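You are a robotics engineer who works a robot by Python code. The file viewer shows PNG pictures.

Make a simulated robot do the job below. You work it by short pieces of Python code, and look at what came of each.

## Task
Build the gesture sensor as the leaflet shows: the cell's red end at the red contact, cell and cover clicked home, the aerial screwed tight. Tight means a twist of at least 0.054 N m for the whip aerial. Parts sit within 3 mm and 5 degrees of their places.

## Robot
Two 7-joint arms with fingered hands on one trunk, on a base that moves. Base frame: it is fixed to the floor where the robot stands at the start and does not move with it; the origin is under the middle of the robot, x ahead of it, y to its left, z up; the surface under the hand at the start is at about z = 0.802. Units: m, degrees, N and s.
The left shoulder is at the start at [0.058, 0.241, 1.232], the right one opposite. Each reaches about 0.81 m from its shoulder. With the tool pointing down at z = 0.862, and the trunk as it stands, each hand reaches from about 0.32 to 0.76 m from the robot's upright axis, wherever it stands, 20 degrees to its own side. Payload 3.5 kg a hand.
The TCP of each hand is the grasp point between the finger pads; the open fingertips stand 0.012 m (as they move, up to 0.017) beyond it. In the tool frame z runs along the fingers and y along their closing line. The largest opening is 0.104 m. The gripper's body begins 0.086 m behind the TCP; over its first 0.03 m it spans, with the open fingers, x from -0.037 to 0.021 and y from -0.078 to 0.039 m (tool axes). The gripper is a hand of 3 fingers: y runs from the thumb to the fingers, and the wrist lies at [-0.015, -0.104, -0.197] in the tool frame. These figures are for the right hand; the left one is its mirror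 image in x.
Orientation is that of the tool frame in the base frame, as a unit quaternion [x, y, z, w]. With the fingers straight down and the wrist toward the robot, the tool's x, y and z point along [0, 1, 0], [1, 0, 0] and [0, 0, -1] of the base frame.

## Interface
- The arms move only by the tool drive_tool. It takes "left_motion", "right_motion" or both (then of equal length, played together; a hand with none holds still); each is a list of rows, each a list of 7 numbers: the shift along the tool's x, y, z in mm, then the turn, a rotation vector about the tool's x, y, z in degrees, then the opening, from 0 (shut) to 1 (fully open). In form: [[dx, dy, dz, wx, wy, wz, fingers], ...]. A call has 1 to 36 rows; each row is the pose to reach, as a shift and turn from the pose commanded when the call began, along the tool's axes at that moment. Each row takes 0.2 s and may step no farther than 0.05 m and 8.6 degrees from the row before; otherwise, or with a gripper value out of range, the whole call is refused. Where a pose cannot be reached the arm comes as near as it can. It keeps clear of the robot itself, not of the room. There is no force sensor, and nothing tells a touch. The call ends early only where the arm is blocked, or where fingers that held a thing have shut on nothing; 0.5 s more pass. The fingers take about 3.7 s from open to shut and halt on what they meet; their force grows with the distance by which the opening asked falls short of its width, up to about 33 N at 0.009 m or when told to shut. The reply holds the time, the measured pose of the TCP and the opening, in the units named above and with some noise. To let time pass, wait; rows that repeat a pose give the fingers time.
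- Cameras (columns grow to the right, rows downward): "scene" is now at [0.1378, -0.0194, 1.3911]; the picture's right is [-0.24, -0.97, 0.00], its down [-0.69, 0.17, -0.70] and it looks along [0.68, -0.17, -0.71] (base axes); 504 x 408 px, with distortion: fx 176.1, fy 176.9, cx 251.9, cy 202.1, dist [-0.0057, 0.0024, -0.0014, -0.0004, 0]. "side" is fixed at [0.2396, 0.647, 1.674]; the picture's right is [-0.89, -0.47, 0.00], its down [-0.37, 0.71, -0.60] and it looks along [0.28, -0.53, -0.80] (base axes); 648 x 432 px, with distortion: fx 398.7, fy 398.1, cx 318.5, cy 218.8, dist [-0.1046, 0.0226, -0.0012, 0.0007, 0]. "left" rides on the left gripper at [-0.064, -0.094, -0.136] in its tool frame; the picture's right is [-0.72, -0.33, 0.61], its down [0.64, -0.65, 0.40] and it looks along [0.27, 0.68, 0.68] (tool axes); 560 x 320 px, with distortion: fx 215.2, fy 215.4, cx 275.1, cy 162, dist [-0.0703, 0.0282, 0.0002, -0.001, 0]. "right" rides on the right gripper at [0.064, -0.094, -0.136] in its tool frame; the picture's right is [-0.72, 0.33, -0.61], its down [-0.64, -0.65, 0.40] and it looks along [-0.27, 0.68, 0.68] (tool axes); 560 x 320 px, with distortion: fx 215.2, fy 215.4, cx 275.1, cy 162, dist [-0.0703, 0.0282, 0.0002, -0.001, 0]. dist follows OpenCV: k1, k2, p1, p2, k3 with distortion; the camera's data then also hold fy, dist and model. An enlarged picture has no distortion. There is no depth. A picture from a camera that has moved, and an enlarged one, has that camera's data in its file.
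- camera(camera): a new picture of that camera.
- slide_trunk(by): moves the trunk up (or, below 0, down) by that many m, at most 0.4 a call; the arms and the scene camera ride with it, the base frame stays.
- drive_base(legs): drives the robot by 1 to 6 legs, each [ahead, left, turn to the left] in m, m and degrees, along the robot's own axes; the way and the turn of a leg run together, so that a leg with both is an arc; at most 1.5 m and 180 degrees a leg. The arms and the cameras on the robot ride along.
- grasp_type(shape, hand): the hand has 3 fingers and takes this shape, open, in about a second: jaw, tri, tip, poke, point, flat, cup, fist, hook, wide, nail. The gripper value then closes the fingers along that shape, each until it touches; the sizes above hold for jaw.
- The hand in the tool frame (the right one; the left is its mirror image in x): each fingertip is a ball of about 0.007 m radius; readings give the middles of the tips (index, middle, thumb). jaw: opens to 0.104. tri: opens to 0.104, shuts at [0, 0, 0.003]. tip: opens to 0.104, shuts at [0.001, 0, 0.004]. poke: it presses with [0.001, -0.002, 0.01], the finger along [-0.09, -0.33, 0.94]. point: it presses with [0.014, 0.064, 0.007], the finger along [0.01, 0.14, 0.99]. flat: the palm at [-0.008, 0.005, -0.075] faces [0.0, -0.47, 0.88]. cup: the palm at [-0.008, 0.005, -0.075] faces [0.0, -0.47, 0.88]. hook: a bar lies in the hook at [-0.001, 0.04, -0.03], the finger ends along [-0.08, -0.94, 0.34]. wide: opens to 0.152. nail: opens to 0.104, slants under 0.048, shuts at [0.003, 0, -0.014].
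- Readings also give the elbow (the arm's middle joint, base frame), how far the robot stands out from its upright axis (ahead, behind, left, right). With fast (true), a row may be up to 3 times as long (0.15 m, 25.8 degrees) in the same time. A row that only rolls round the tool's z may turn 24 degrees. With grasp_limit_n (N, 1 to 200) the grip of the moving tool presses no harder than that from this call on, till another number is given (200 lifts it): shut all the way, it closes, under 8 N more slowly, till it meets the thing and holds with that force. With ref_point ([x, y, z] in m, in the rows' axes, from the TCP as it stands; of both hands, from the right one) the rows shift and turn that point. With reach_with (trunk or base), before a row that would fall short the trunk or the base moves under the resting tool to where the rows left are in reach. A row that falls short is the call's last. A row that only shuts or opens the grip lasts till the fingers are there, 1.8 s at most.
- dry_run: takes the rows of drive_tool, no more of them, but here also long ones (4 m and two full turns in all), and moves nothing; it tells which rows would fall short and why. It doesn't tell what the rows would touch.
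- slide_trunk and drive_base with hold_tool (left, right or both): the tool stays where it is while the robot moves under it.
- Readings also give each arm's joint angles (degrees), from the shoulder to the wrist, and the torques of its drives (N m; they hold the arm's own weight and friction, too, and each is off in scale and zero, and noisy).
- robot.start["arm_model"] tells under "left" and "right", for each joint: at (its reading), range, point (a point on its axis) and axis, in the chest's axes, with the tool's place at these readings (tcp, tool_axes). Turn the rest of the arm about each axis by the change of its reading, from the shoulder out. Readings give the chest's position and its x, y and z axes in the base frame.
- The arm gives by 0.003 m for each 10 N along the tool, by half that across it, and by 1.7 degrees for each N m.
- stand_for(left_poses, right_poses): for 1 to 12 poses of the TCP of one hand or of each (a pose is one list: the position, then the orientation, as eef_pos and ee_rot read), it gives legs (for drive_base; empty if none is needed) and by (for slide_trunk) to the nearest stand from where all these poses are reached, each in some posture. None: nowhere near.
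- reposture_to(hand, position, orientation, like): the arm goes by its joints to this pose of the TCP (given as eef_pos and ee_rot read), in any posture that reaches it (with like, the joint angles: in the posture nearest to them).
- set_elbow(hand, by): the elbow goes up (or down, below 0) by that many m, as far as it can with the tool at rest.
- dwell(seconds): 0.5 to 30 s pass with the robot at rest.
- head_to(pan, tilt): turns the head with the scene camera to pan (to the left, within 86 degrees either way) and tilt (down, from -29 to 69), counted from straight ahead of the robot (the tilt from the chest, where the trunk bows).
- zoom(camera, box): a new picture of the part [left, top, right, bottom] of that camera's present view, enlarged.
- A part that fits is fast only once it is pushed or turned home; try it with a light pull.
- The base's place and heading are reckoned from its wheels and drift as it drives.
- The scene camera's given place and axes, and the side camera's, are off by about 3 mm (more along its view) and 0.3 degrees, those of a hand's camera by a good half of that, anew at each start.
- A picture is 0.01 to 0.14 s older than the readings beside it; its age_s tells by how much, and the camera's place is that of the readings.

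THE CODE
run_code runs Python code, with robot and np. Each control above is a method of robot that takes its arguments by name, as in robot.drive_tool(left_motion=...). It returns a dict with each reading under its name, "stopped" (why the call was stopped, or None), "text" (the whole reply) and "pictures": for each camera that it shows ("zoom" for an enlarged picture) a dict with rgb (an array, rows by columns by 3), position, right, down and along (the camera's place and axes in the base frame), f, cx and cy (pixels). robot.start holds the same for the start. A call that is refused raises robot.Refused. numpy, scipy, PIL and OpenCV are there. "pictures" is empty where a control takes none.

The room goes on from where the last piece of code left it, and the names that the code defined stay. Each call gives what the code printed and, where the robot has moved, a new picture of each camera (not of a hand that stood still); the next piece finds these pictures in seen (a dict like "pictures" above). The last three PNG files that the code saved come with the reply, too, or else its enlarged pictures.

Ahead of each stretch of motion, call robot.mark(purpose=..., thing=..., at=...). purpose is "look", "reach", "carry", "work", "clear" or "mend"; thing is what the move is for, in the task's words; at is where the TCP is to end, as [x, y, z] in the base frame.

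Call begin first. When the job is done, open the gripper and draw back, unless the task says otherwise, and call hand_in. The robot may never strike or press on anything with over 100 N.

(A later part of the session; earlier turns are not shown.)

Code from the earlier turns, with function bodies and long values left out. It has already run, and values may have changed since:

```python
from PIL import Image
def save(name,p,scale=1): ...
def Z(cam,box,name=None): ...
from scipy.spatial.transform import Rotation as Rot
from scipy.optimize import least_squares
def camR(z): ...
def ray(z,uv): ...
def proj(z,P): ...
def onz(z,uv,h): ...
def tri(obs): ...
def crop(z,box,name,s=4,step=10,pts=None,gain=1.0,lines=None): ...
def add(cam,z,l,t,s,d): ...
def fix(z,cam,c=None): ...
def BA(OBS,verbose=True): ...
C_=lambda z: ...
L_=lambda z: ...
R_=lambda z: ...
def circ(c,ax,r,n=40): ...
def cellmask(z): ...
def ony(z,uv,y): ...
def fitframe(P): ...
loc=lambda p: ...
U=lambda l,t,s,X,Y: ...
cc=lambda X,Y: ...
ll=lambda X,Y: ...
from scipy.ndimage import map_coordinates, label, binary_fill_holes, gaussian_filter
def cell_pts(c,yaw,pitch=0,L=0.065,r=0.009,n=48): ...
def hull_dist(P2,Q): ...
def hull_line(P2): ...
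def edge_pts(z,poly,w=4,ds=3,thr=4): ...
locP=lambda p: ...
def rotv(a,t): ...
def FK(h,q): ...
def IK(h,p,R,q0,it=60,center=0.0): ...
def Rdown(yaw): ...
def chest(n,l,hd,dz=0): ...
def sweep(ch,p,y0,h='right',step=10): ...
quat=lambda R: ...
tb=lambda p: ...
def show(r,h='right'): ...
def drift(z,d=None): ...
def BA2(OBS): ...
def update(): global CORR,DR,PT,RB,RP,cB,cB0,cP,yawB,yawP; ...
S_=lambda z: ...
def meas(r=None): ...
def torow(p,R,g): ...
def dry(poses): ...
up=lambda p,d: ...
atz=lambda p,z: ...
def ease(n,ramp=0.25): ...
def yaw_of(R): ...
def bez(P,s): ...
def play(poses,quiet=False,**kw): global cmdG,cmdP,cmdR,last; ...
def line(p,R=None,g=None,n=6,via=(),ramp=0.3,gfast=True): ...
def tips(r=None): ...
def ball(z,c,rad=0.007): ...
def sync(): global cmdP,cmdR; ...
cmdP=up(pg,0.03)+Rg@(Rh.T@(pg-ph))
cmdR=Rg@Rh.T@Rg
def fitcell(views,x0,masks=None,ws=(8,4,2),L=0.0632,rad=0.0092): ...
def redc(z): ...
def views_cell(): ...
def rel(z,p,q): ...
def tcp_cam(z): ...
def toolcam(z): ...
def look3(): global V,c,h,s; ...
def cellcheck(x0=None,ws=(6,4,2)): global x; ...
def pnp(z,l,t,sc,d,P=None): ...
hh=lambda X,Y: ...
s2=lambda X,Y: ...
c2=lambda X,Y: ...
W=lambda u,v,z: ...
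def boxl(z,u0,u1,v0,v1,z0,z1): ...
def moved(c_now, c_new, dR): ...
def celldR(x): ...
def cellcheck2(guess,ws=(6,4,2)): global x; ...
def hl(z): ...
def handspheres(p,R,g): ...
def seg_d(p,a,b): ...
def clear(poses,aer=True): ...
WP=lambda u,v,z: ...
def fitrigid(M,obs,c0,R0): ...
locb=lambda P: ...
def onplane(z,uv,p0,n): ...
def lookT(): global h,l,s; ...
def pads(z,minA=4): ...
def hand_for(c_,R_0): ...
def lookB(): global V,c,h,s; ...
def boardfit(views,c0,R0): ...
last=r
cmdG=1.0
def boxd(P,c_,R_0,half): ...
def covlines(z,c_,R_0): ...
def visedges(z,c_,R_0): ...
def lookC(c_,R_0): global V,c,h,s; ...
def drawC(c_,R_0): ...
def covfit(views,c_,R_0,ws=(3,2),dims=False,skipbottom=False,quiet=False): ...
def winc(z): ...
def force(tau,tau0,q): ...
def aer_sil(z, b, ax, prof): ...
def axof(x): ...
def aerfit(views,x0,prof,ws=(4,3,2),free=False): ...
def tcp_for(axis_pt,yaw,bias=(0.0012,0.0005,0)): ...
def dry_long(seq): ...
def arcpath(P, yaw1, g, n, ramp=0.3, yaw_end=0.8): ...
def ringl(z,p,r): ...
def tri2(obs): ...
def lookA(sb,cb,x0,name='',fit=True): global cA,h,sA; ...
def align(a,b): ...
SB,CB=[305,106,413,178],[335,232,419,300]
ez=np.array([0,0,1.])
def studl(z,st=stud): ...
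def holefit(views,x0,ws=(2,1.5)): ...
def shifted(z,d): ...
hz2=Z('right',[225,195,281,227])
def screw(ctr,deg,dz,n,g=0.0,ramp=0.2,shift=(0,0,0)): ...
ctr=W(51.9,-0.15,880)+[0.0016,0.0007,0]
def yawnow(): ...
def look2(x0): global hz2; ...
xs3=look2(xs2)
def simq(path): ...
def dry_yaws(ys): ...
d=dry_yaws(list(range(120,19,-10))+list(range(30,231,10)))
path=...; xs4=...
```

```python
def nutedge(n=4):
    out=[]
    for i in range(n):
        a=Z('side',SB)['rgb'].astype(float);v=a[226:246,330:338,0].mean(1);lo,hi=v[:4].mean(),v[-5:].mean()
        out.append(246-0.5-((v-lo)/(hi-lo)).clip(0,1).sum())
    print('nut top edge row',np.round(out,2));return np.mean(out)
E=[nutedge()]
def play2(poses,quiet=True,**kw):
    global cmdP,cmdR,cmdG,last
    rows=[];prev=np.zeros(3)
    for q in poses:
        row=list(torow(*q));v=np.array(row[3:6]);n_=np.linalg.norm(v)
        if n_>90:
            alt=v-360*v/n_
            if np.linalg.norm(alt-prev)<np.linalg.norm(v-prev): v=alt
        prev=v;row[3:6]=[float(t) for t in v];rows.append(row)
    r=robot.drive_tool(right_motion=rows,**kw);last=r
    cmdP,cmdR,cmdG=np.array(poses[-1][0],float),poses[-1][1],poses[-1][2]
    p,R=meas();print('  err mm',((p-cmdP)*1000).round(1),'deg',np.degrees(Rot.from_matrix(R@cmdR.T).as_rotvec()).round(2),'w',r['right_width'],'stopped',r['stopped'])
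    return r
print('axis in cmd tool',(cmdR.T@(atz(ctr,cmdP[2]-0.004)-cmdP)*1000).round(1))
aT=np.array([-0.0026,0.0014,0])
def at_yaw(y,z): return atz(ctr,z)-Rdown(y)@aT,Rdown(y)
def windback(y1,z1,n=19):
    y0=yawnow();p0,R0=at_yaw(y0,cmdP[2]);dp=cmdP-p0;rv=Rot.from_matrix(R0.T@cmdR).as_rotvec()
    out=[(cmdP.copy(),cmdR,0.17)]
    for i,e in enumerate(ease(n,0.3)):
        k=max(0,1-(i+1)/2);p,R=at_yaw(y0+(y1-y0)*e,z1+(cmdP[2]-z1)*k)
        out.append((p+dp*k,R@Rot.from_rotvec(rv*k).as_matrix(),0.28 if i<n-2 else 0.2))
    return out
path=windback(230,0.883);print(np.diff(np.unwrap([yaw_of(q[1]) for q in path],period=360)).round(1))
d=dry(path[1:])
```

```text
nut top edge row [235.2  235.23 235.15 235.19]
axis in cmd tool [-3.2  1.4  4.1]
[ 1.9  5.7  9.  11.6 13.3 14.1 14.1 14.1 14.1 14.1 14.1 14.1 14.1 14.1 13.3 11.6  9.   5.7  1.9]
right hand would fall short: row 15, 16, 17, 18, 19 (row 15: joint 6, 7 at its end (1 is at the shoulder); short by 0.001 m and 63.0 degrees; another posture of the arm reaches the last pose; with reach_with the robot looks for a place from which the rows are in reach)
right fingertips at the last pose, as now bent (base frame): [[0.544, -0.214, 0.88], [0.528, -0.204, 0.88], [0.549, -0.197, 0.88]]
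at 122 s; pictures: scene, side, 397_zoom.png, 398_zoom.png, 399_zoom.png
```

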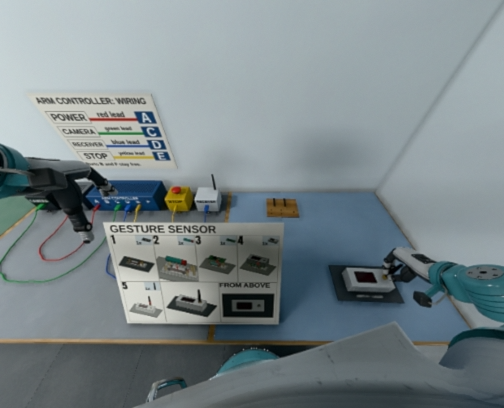

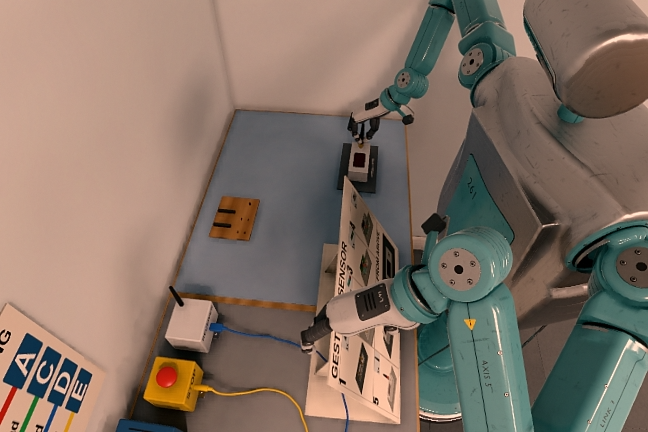

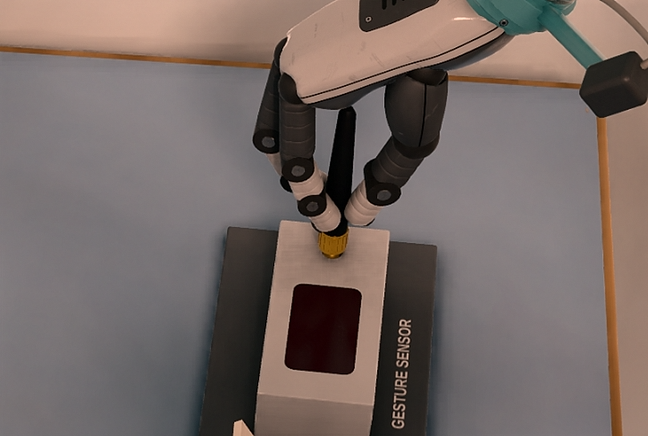

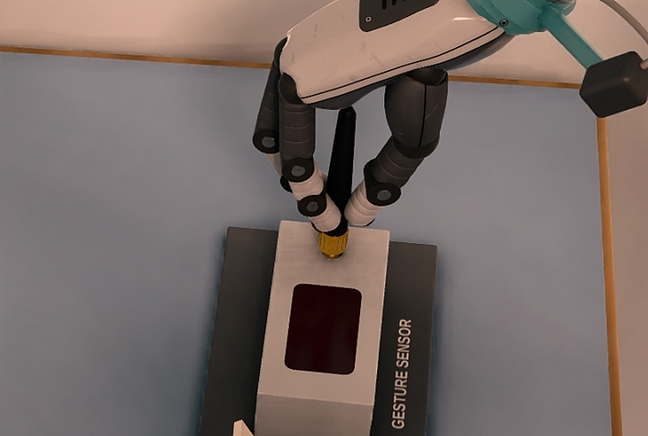

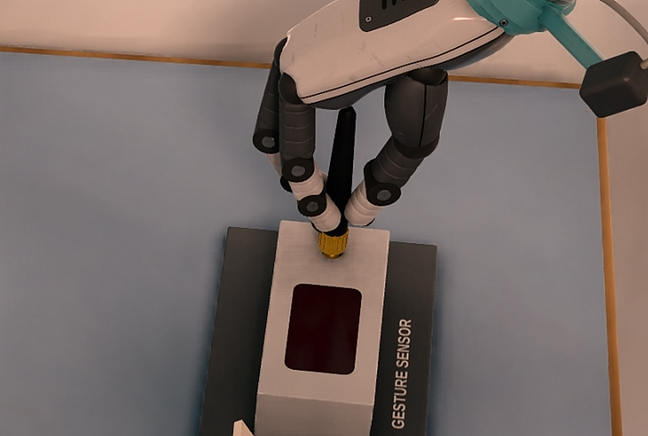

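```python
def rows_of(poses):
    rows=[];prev=np.zeros(3)
    for q in poses:
        row=list(torow(*q));v=np.array(row[3:6]);n_=np.linalg.norm(v)
        if n_>90:
            alt=v-360*v/n_
            if np.linalg.norm(alt-prev)<np.linalg.norm(v-prev): v=alt
        prev=v;row[3:6]=[float(t) for t in v];rows.append(row)
    return rows
def dry(poses):
    r=robot.dry_run(right_motion=[q[:6]+[cmdG] for q in rows_of(poses)]);print(r['text']);return r
path=windback(228,0.883)
print(np.array(rows_of(path)).round(2))
d=dry(path+[(*at_yaw(y,0.882),0) for y in range(210,19,-19)])
```

```text
[[   0.      0.      0.      0.      0.      0.      0.17]
 [  -0.39   -0.     -0.51    0.75    0.56   -1.93    0.28]
 [  -0.9    -0.16   -1.02    1.49    1.15   -7.55    0.28]
 [  -1.19   -0.51   -1.02    1.4     1.27  -16.43    0.28]
 [  -1.65   -0.89   -1.02    1.28    1.41  -27.91    0.28]
 [  -2.25   -1.2    -1.02    1.12    1.56  -41.13    0.28]
 [  -2.95   -1.37   -1.01    0.94    1.72  -55.08    0.28]
 [  -3.67   -1.36   -1.      0.74    1.86  -69.05    0.28]
 [  -4.36   -1.18   -0.98    0.52    1.99  -83.03    0.28]
 [  -5.     -0.84   -0.96    0.28    2.11  -97.      0.28]
 [  -5.53   -0.36   -0.94    0.02    2.21 -110.97    0.28]
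 [  -5.93    0.24   -0.91   -0.26    2.3  -124.94    0.28]
 [  -6.17    0.91   -0.89   -0.56    2.37 -138.92    0.28]
 [  -6.24    1.63   -0.87   -0.9     2.42 -152.89    0.28]
 [  -6.14    2.34   -0.85   -1.27    2.45 -166.84    0.28]
 [  -5.89    2.97   -0.84   -1.65    2.45 -180.05    0.28]
 [  -5.56    3.46   -0.83   -2.02    2.43 -191.53    0.28]
 [  -5.24    3.78   -0.83   -2.33    2.4  -200.41    0.28]
 [  -5.01    3.96   -0.83   -2.54    2.37 -206.02    0.2 ]
 [  -4.93    4.02   -0.83   -2.61    2.36 -207.94    0.2 ]]
every row is in reach
right fingertips at the last pose, as now bent (base frame): [[0.541, -0.194, 0.879], [0.549, -0.211, 0.879], [0.528, -0.206, 0.879]]
at 122 s; pictures: scene, side
```

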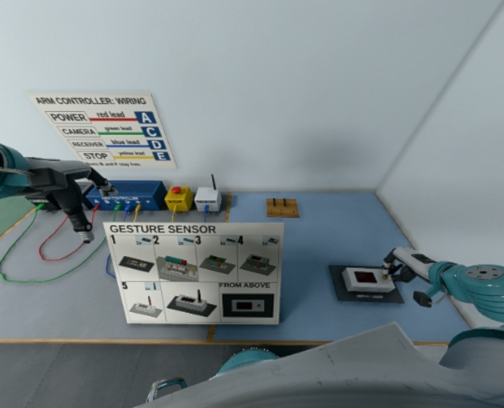

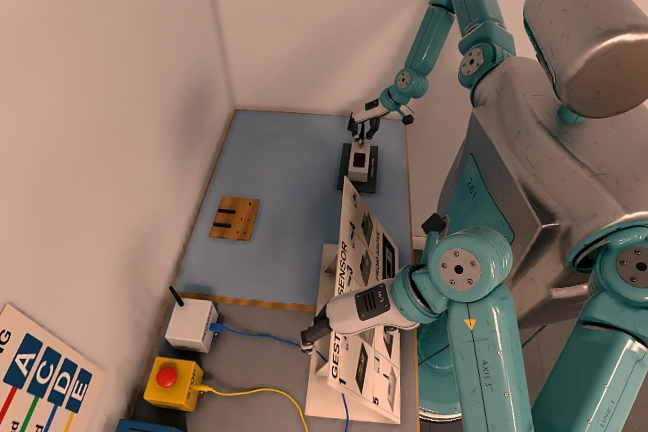

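```python
robot.mark(purpose='reach',thing='whip aerial',at=[float(v) for v in path[-1][0]])
try:
    r=play2(path)
    xs5=look2(np.r_[xs4[:3],0,0]);E.append(nutedge(2))
except robot.Refused as e: print('refused',e)
```

```text
err mm [-1.1 -0.1 -0.1] deg [-0.04 -0.11 -0.2 ] w 0.0217 stopped None
aerial foot [ 0.5393 -0.2055  0.853 ] in base [ 52.02  -0.08 852.99] tilt u,v [0.07 0.04] prof [12.1  7.2  6.9  4.2 86.8] res 0.27 [(44, 146), (49, 144)]
yaw 228.0 cmdz 0.883 [[0.0063, 0.0162, 0.0037], [-0.0105, 0.018, 0.0037], [0.0, -0.015, 0.0031]] [6.64, 3.13, 4.1, 0.3, 0.16, -0.51, -0.01] [71.9, 82.1, -94.0, 112.2, 88.1, -100.5, -160.6]
nut top edge row [236.02 236.01]
at 128 s; pictures: scene, right, side, a.png, b.png, c.png
```

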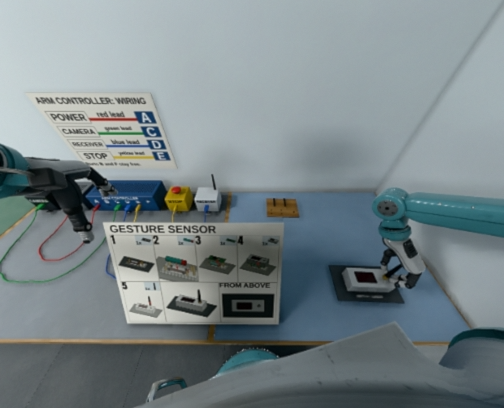

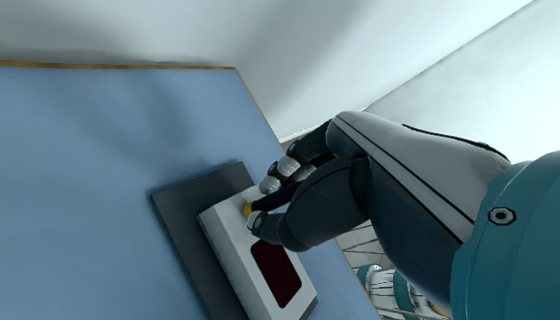

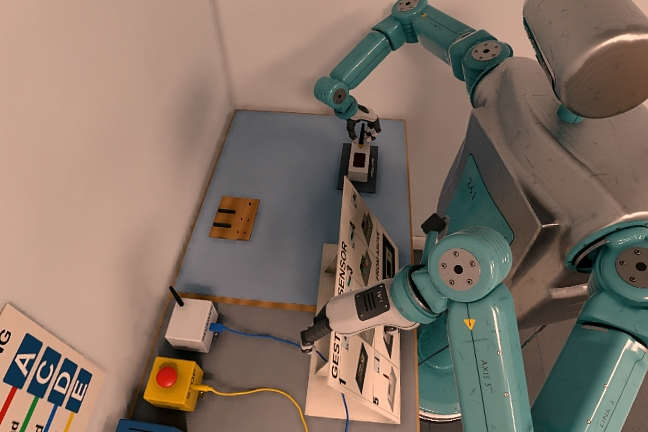

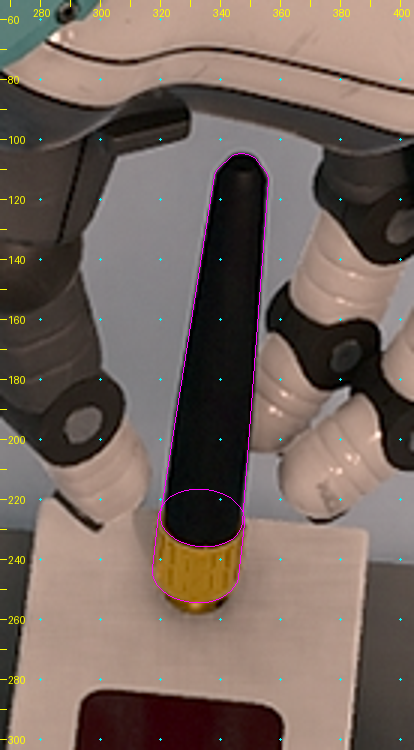

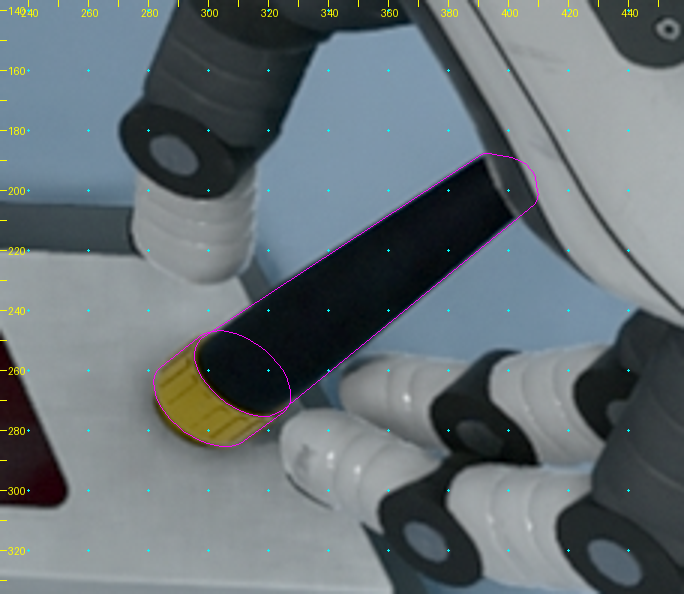

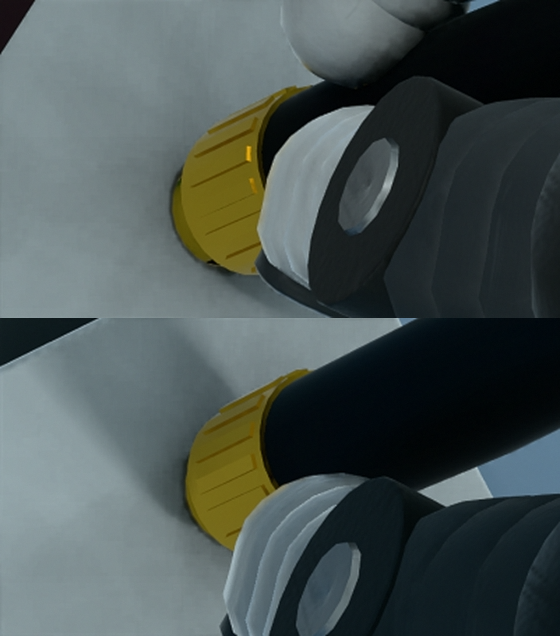

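```python
def strip(z,ft,span=60):
    d=np.array(z['position'])-ft;az=np.degrees(np.arctan2(d[1],d[0]));th=np.arange(round(az)-span,round(az)+span+1,1.0);hh=np.linspace(0.003,0.009,13)
    Pn=np.array([[ft+[0.0072*np.cos(np.radians(t)),0.0072*np.sin(np.radians(t)),k] for t in th] for k in hh]);uv=proj(z,Pn.reshape(-1,3))
    a=z['rgb'].astype(float)[...,:2].mean(2);return th,map_coordinates(a,[uv[:,1],uv[:,0]],order=3).reshape(len(hh),-1)
def zfit(views,z0):
    x=np.r_[xs5[:2],z0];
    for w in (2,1.5):
        Eg=[]
        for z in views:
            d=np.array(z['position'])-x;az=np.arctan2(d[1],d[0]);t=az+np.radians(np.linspace(-55,55,40))
            arcs=lambda zz,z=z,t=t:proj(z,np.c_[x[0]+0.0069*np.cos(t),x[1]+0.0069*np.sin(t),np.full(40,zz+0.0121)])
            Eg.append((z,edge_pts(z,arcs(x[2]),w,ds=1,thr=9)))
        f=lambda y:np.concatenate([hull_dist(proj(z,circ(np.r_[x[:2],y[0]+0.0121],ez,0.0069)),e) for z,e in Eg])
        x[2]=least_squares(f,[x[2]],loss='cauchy',f_scale=0.3,x_scale=.001).x[0]
    return x[2]
def knurl(z0,N=16,show_=False,n=2):
    out=[]
    for cam,box,fx in (('side',SB,S_),('scene',CB,C_)):
        zs=[fx(Z(cam,box)) for i in range(n)];z=dict(zs[0]);z['rgb']=np.mean([q['rgb'] for q in zs],0)
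        zf=zfit([z],z0);th,S=strip(z,np.r_[xs5[:2],zf]);v=S.mean(0);v=(v-gaussian_filter(v,10))*np.hanning(len(v))
        if show_: print({k:int(abs((v*np.exp(1j*k*np.radians(th))).sum())) for k in (10,12,14,15,16,17,18,20,24)})
        F=(v*np.exp(1j*N*np.radians(th))).sum();out.append((round(zf*1000,2),round(np.degrees(np.angle(F))/N%(360/N),1),int(abs(F))))
    print('foot z, knurl angle, strength',out);return out
K=[knurl(0.853,show_=True)];knurl(0.853)
Image.fromarray(np.hstack([np.array(Image.fromarray(Z('side',SB)['rgb'][215:265,308:358].astype(np.uint8)).resize((500,500),Image.BICUBIC)),np.array(Image.fromarray(Z('scene',CB)['rgb'][240:290,275:325].astype(np.uint8)).resize((500,500),Image.BICUBIC))])).save('k.png')
crop(hz2,(160,30,340,250),'k2.png',4)
```

```text
{10: 27, 12: 98, 14: 94, 15: 44, 16: 21, 17: 84, 18: 124, 20: 109, 24: 23}
{10: 28, 12: 90, 14: 86, 15: 42, 16: 19, 17: 73, 18: 105, 20: 82, 24: 17}
foot z, knurl angle, strength [(np.float64(852.8), np.float64(13.0), 21), (np.float64(853.13), np.float64(11.2), 19)]
foot z, knurl angle, strength [(np.float64(852.8), np.float64(12.4), 24), (np.float64(853.14), np.float64(11.4), 23)]
at 128 s; pictures: k.png, k2.png
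```

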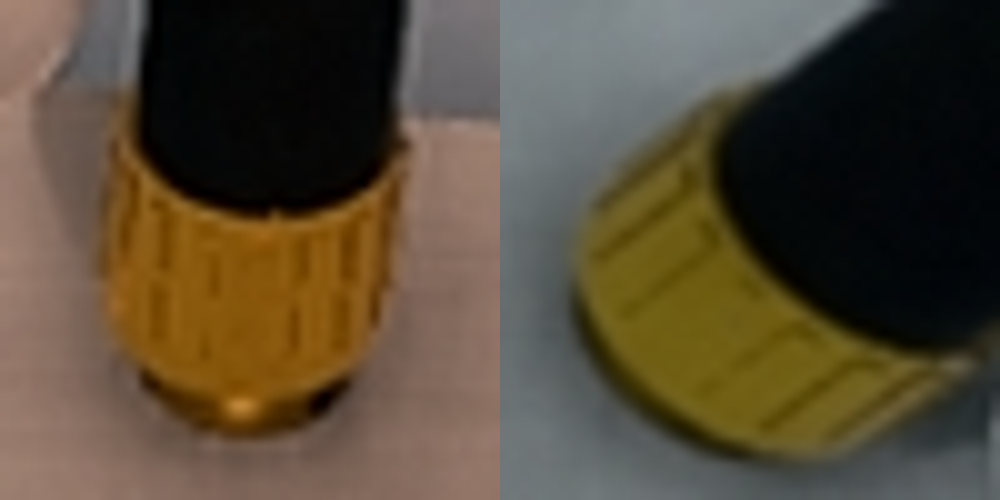

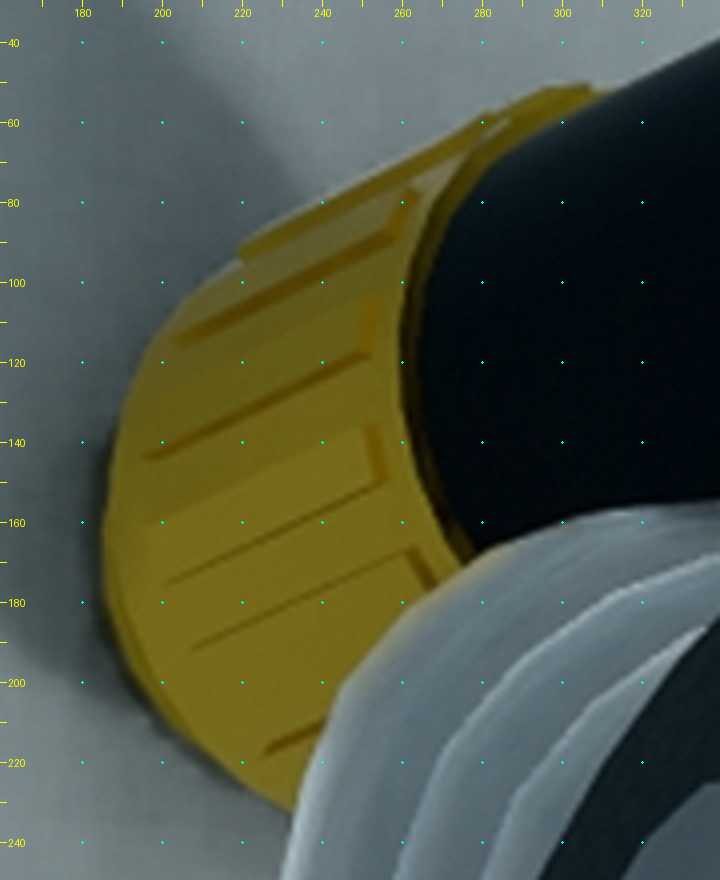

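```python
def knurl(z0,N=16,n=2):
    out=[]
    for cam,box,fx in (('side',SB,S_),('scene',CB,C_)):
        zs=[fx(Z(cam,box)) for i in range(n)];z=dict(zs[0]);z['rgb']=np.mean([q['rgb'] for q in zs],0)
        zf=zfit([z],z0);th,S=strip(z,np.r_[xs5[:2],zf]);v=S.mean(0);v=(v-gaussian_filter(v,10))*np.hanning(len(v))**0.5*np.sign(th-th.mean())
        F=(v*np.exp(1j*N*np.radians(th))).sum();out.append((round(float(zf)*1000,2),round(float(np.degrees(np.angle(F))/N%(360/N)),1),int(abs(F))))
    print('foot z, knurl angle, strength',out);return out
K=[knurl(0.853)]
def stroke(y1,dz,n):
    y0=yawnow();z0=cmdP[2];return [(*at_yaw(y0+(y1-y0)*e,z0+dz*e),0.0) for e in ease(n,0.25)]
path=[(cmdP.copy(),cmdR,0.0)]+stroke(127,-0.001,12)
robot.mark(purpose='work',thing='whip aerial',at=[float(v) for v in path[-1][0]])
r=play2(path,grasp_limit_n=12)
K.append(knurl(0.8527));xs6=look2(xs5)
```

```text
foot z, knurl angle, strength [(852.8, 7.5, 215), (853.13, 7.1, 204)]
  err mm [ 0.8 -2.2 -0.7] deg [ 0.07 -0.22 -0.06] w 0.0054 stopped None
foot z, knurl angle, strength [(854.05, 1.3, 148), (852.91, 0.4, 162)]
aerial foot [ 0.5389 -0.2045  0.8539] in base [ 50.96  -0.11 853.92] tilt u,v [ 0.34 -0.29] prof [12.1  7.2  6.9  4.2 86.8] res 0.53 [(49, 45), (50, 66)]
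yaw 127.0 cmdz 0.882 [[0.0052, 0.0123, 0.0037], [-0.0108, 0.0087, 0.0044], [0.0004, -0.0084, 0.0031]] [2.14, 3.79, 2.98, 1.87, 1.23, -0.84, 0.23] [70.4, 100.5, -99.3, 102.0, 129.7, -62.4, -112.3]
at 131 s; pictures: scene, right, side, a.png, b.png, c.png
```

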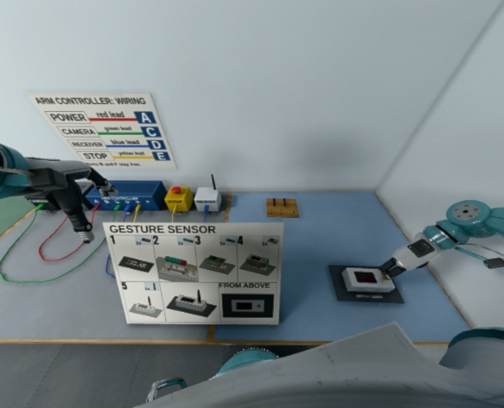

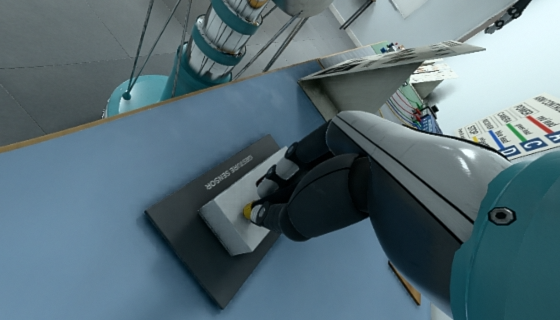

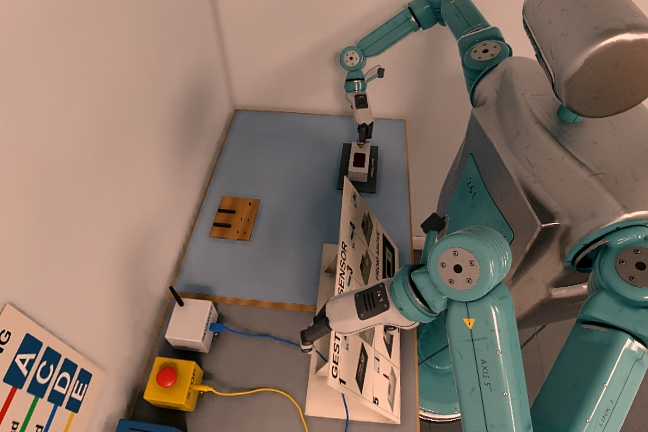

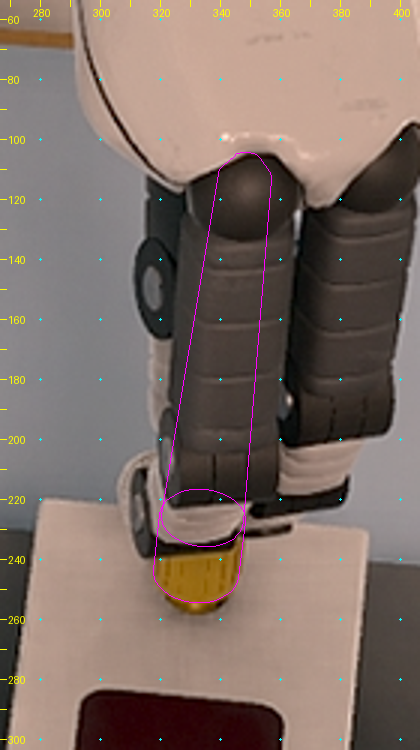

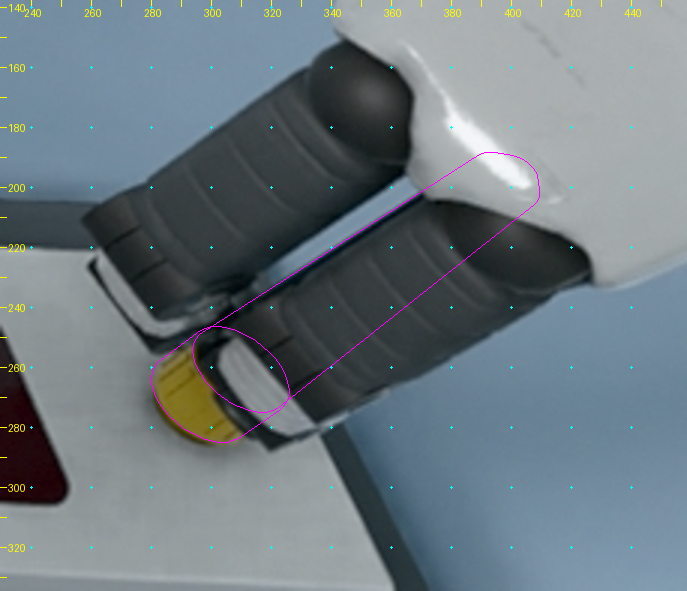

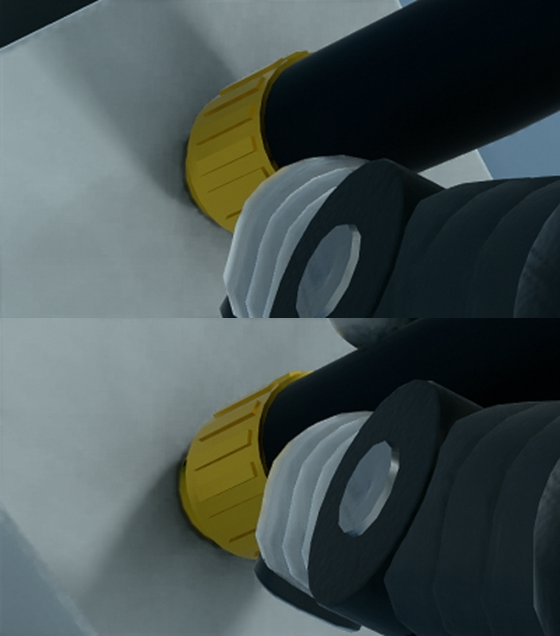

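```python
path=stroke(93,-0.0001,6)
robot.mark(purpose='work',thing='whip aerial',at=[float(v) for v in path[-1][0]])
r=play2(path)
K.append(knurl(0.8527));xs7=look2(xs5)
```

```text
err mm [ 1.  -2.6  0.1] deg [-0.46 -0.01 -0.48] w 0.0056 stopped None
foot z, knurl angle, strength [(852.37, 12.6, 203), (853.83, 11.5, 189)]
aerial foot [ 0.5396 -0.2058  0.8521] in base [ 52.43   0.06 852.13] tilt u,v [1.2  0.92] prof [12.1  7.2  6.9  4.2 86.8] res 0.5 [(46, 76), (44, 86)]
yaw 93.0 cmdz 0.8819 [[0.0058, 0.0104, 0.003], [-0.0108, 0.0087, 0.0044], [0.0004, -0.0084, 0.0031]] [0.73, 3.55, 3.59, 2.48, 0.94, -0.7, 0.24] [67.5, 110.0, -102.8, 111.4, 135.5, -38.3, -93.1]
at 133 s; pictures: scene, right, side, a.png, b.png, c.png
```

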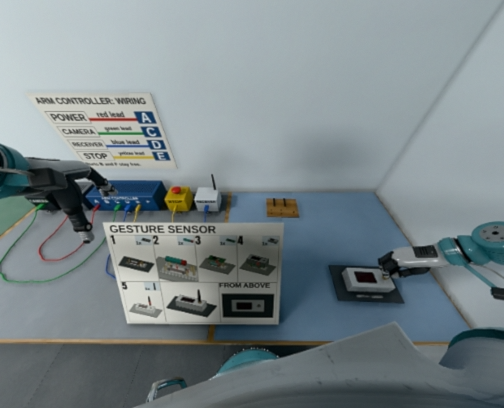

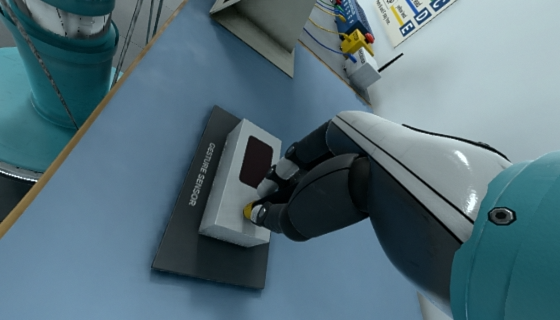

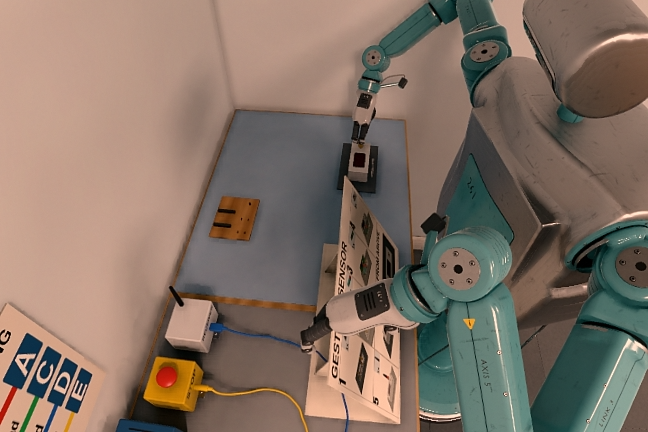

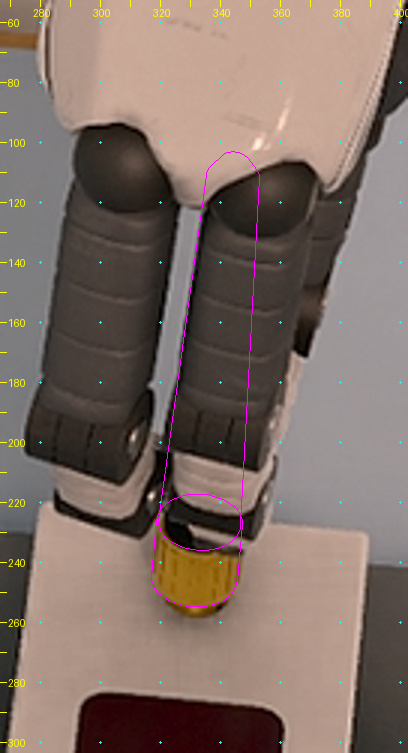

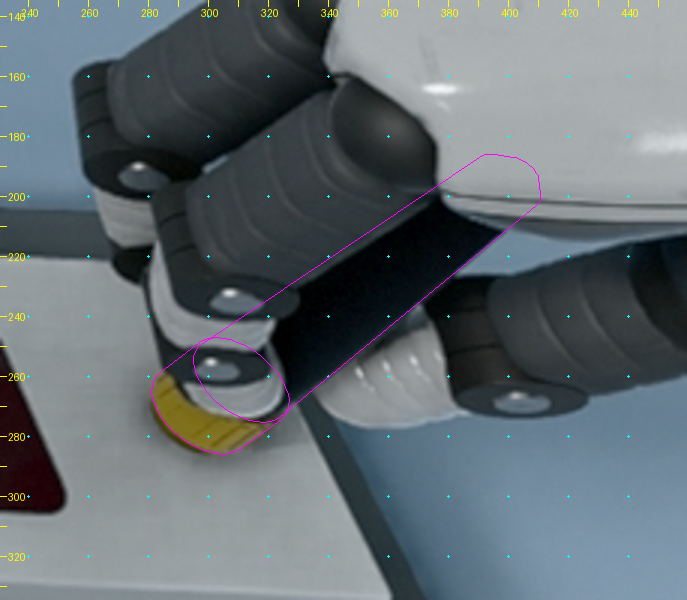

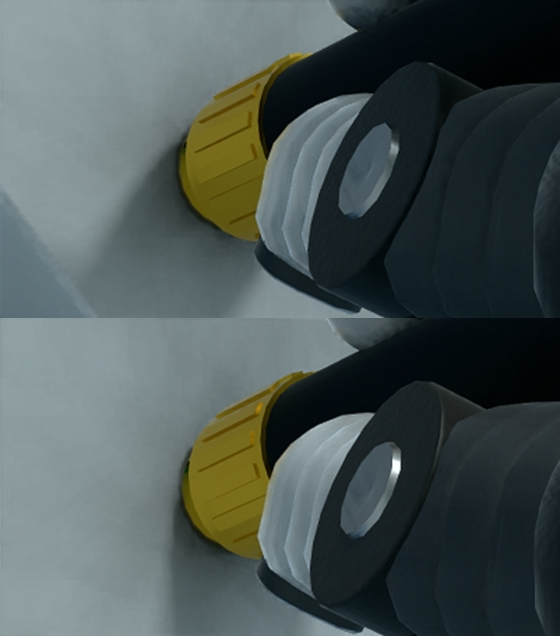

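```python
def stroke(y1,dz,n):
    y0=yawnow();z0=cmdP[2];dp=cmdP-at_yaw(y0,z0)[0];out=[]
    for e in ease(n,0.25):
        p,R=at_yaw(y0+(y1-y0)*e,z0+dz*e);out.append((p+dp*(1-e),R,0.0))
    return out
aT=np.array([-0.0024,0.0006,0])
path=stroke(14,-0.0008,12)
d=dry(path+[(*at_yaw(y,0.882),0) for y in range(28,229,10)])
if 'every row is in reach' in d['text']:
    robot.mark(purpose='work',thing='whip aerial',at=[float(v) for v in path[-1][0]])
    r=play2(path)
    K.append(knurl(0.8524));xs8=look2(xs5)
```

```text
every row is in reach
right fingertips at the last pose, as now bent (base frame): [[0.539, -0.218, 0.879], [0.528, -0.204, 0.878], [0.548, -0.199, 0.879]]
  err mm [-1.8 -3.5  0.4] deg [-0.45  0.35 -0.19] w 0.0056 stopped None
foot z, knurl angle, strength [(852.16, 2.3, 204), (852.51, 1.1, 191)]
aerial foot [ 0.5395 -0.2056  0.8523] in base [ 52.15   0.02 852.26] tilt u,v [-0.05  0.06] prof [12.1  7.2  6.9  4.2 86.8] res 0.38 [(45, 133), (46, 112)]
yaw 14.0 cmdz 0.8811 [[0.0058, 0.0104, 0.003], [-0.0104, 0.0097, 0.0041], [0.0004, -0.0084, 0.0031]] [3.59, 7.07, 3.95, 1.34, -0.59, 0.11, 0.3] [12.9, 113.4, -73.7, 139.2, 164.0, 42.4, -51.3]
at 136 s; pictures: scene, right, side, a.png, b.png, c.png
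```

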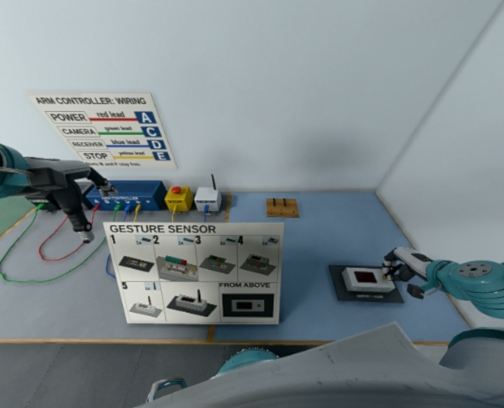

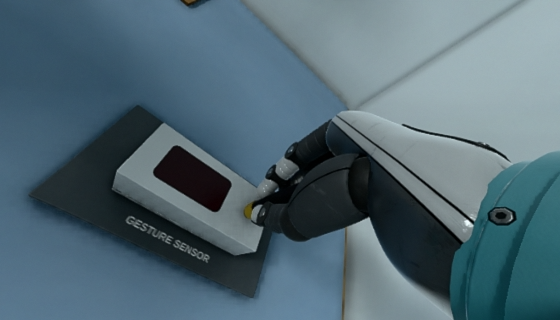

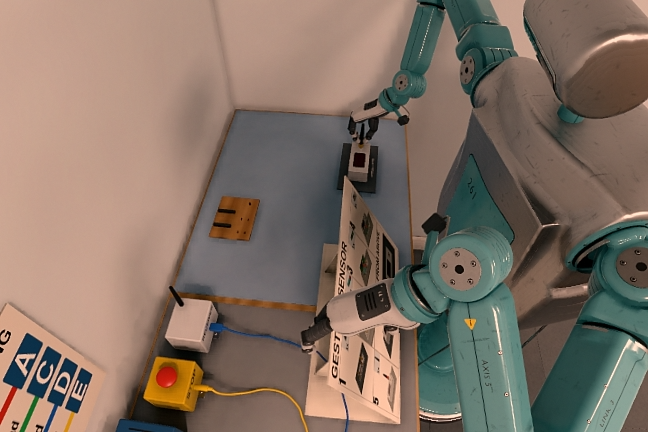

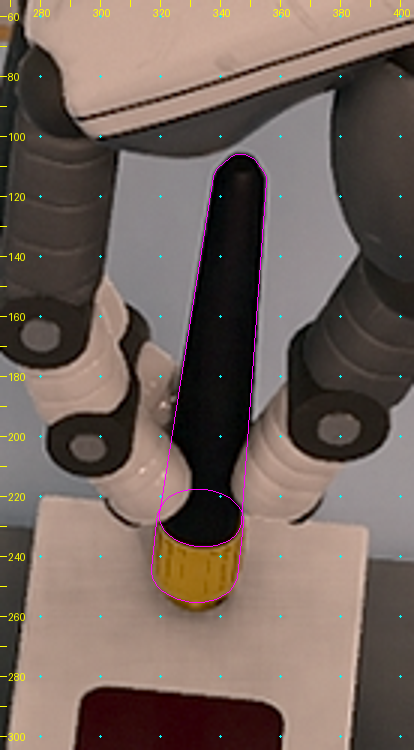

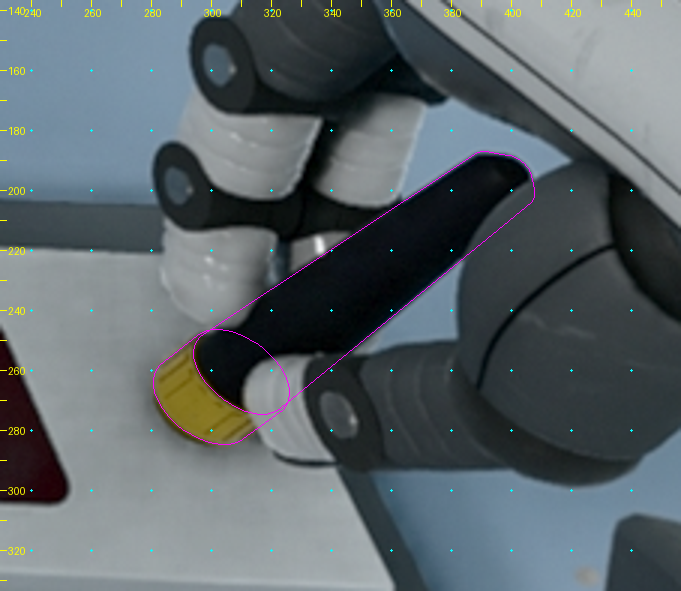

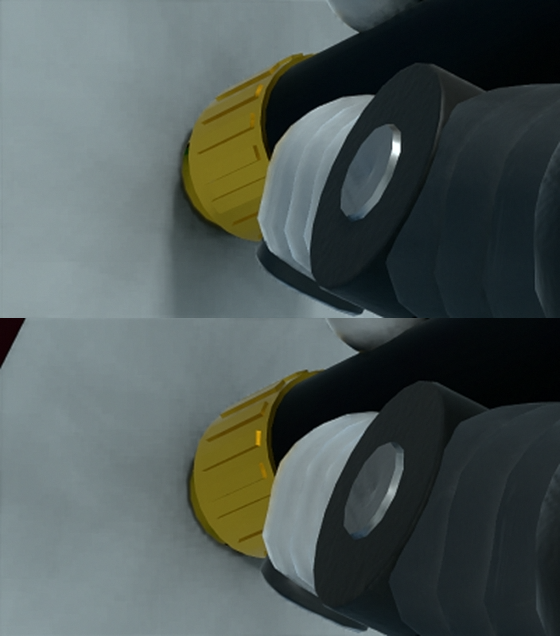

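```python
ctr=ctr+[-0.0003,-0.0014,0];aT=np.array([-0.0026,0.0009,0])
path=windback(230,0.8825,n=17)
d=dry(path+[(*at_yaw(y,0.882),0) for y in range(212,13,-18)])
if 'every row is in reach' in d['text']:
    robot.mark(purpose='reach',thing='whip aerial',at=[float(v) for v in path[-1][0]])
    r=play2(path)
    K.append(knurl(0.8523));xs9=look2(xs8);s=Z('side',[305,124,413,196]);print(winc(s))
```

```text
every row is in reach
right fingertips at the last pose, as now bent (base frame): [[0.547, -0.195, 0.879], [0.549, -0.212, 0.878], [0.529, -0.206, 0.879]]
  err mm [-0.7 -0.   0.6] deg [ 0.15  0.07 -0.24] w 0.0221 stopped None
foot z, knurl angle, strength [(852.2, 2.1, 184), (852.7, 0.4, 188)]
aerial foot [ 0.5392 -0.2053  0.8527] in base [ 51.76  -0.1  852.72] tilt u,v [0.13 0.05] prof [12.1  7.2  6.9  4.2 86.8] res 0.27 [(44, 146), (49, 139)]
yaw 230.0 cmdz 0.8825 [[0.0058, 0.0146, 0.003], [-0.011, 0.0184, 0.0031], [0.0004, -0.0159, 0.002]] [6.72, 0.64, 3.86, -0.06, 0.3, -0.45, 0.08] [89.0, 81.6, -113.1, 112.9, 88.5, -98.0, -161.8]
(np.float64(323.36), np.float64(220.32))
at 141 s; pictures: scene, right, side, a.png, b.png, c.png
```

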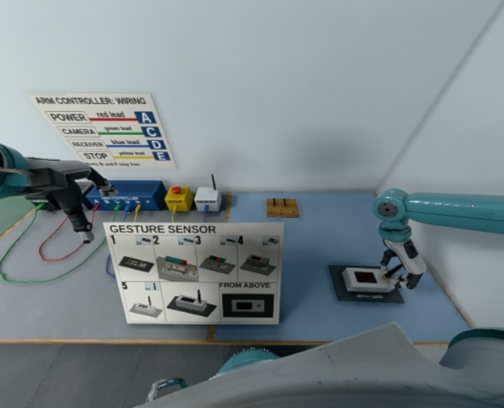

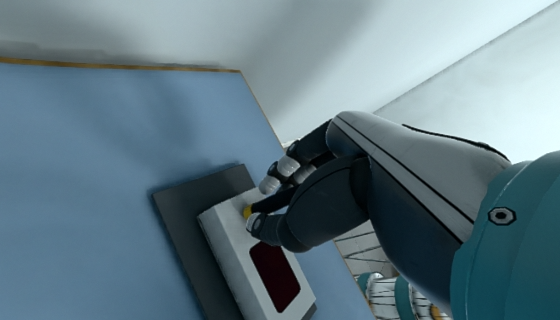

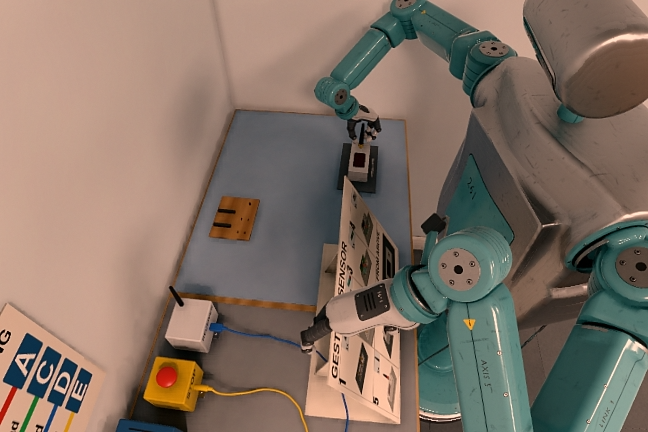

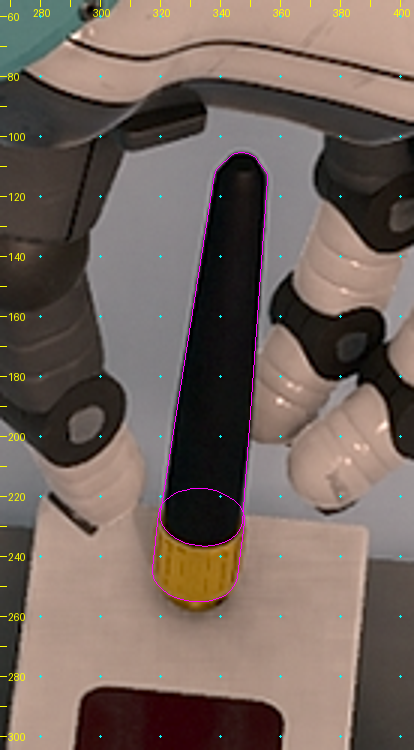

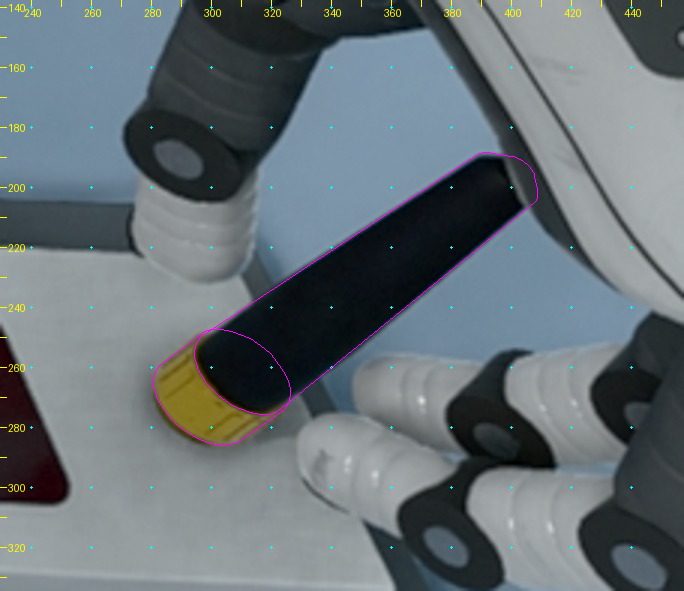

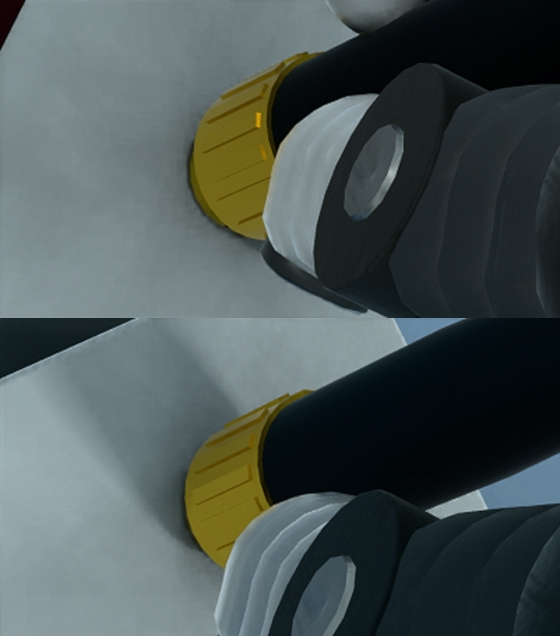

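```python
path=[(cmdP.copy(),cmdR,0.0)]+stroke(129,-0.001,10)
robot.mark(purpose='work',thing='whip aerial',at=[float(v) for v in path[-1][0]])
r=play2(path,grasp_limit_n=12)
K.append(knurl(0.852));xs10=look2(xs8)
```

```text
err mm [-1.   0.8 -0.2] deg [-0.18  0.18 -0.1 ] w 0.0057 stopped None
foot z, knurl angle, strength [(851.54, 18.2, 161), (852.28, 16.1, 196)]
aerial foot [ 0.5395 -0.2056  0.8519] in base [ 52.19   0.07 851.94] tilt u,v [0.34 0.13] prof [12.1  7.2  6.9  4.2 86.8] res 0.33 [(49, 74), (49, 66)]
yaw 129.0 cmdz 0.8815 [[0.0061, 0.0085, 0.0039], [-0.0109, 0.008, 0.0041], [-0.0002, -0.0108, 0.0023]] [2.66, 2.25, 3.59, 0.74, 0.82, -0.4, 0.14] [82.2, 100.9, -108.3, 102.3, 126.6, -65.9, -111.1]
at 145 s; pictures: scene, right, side, a.png, b.png, c.png
```

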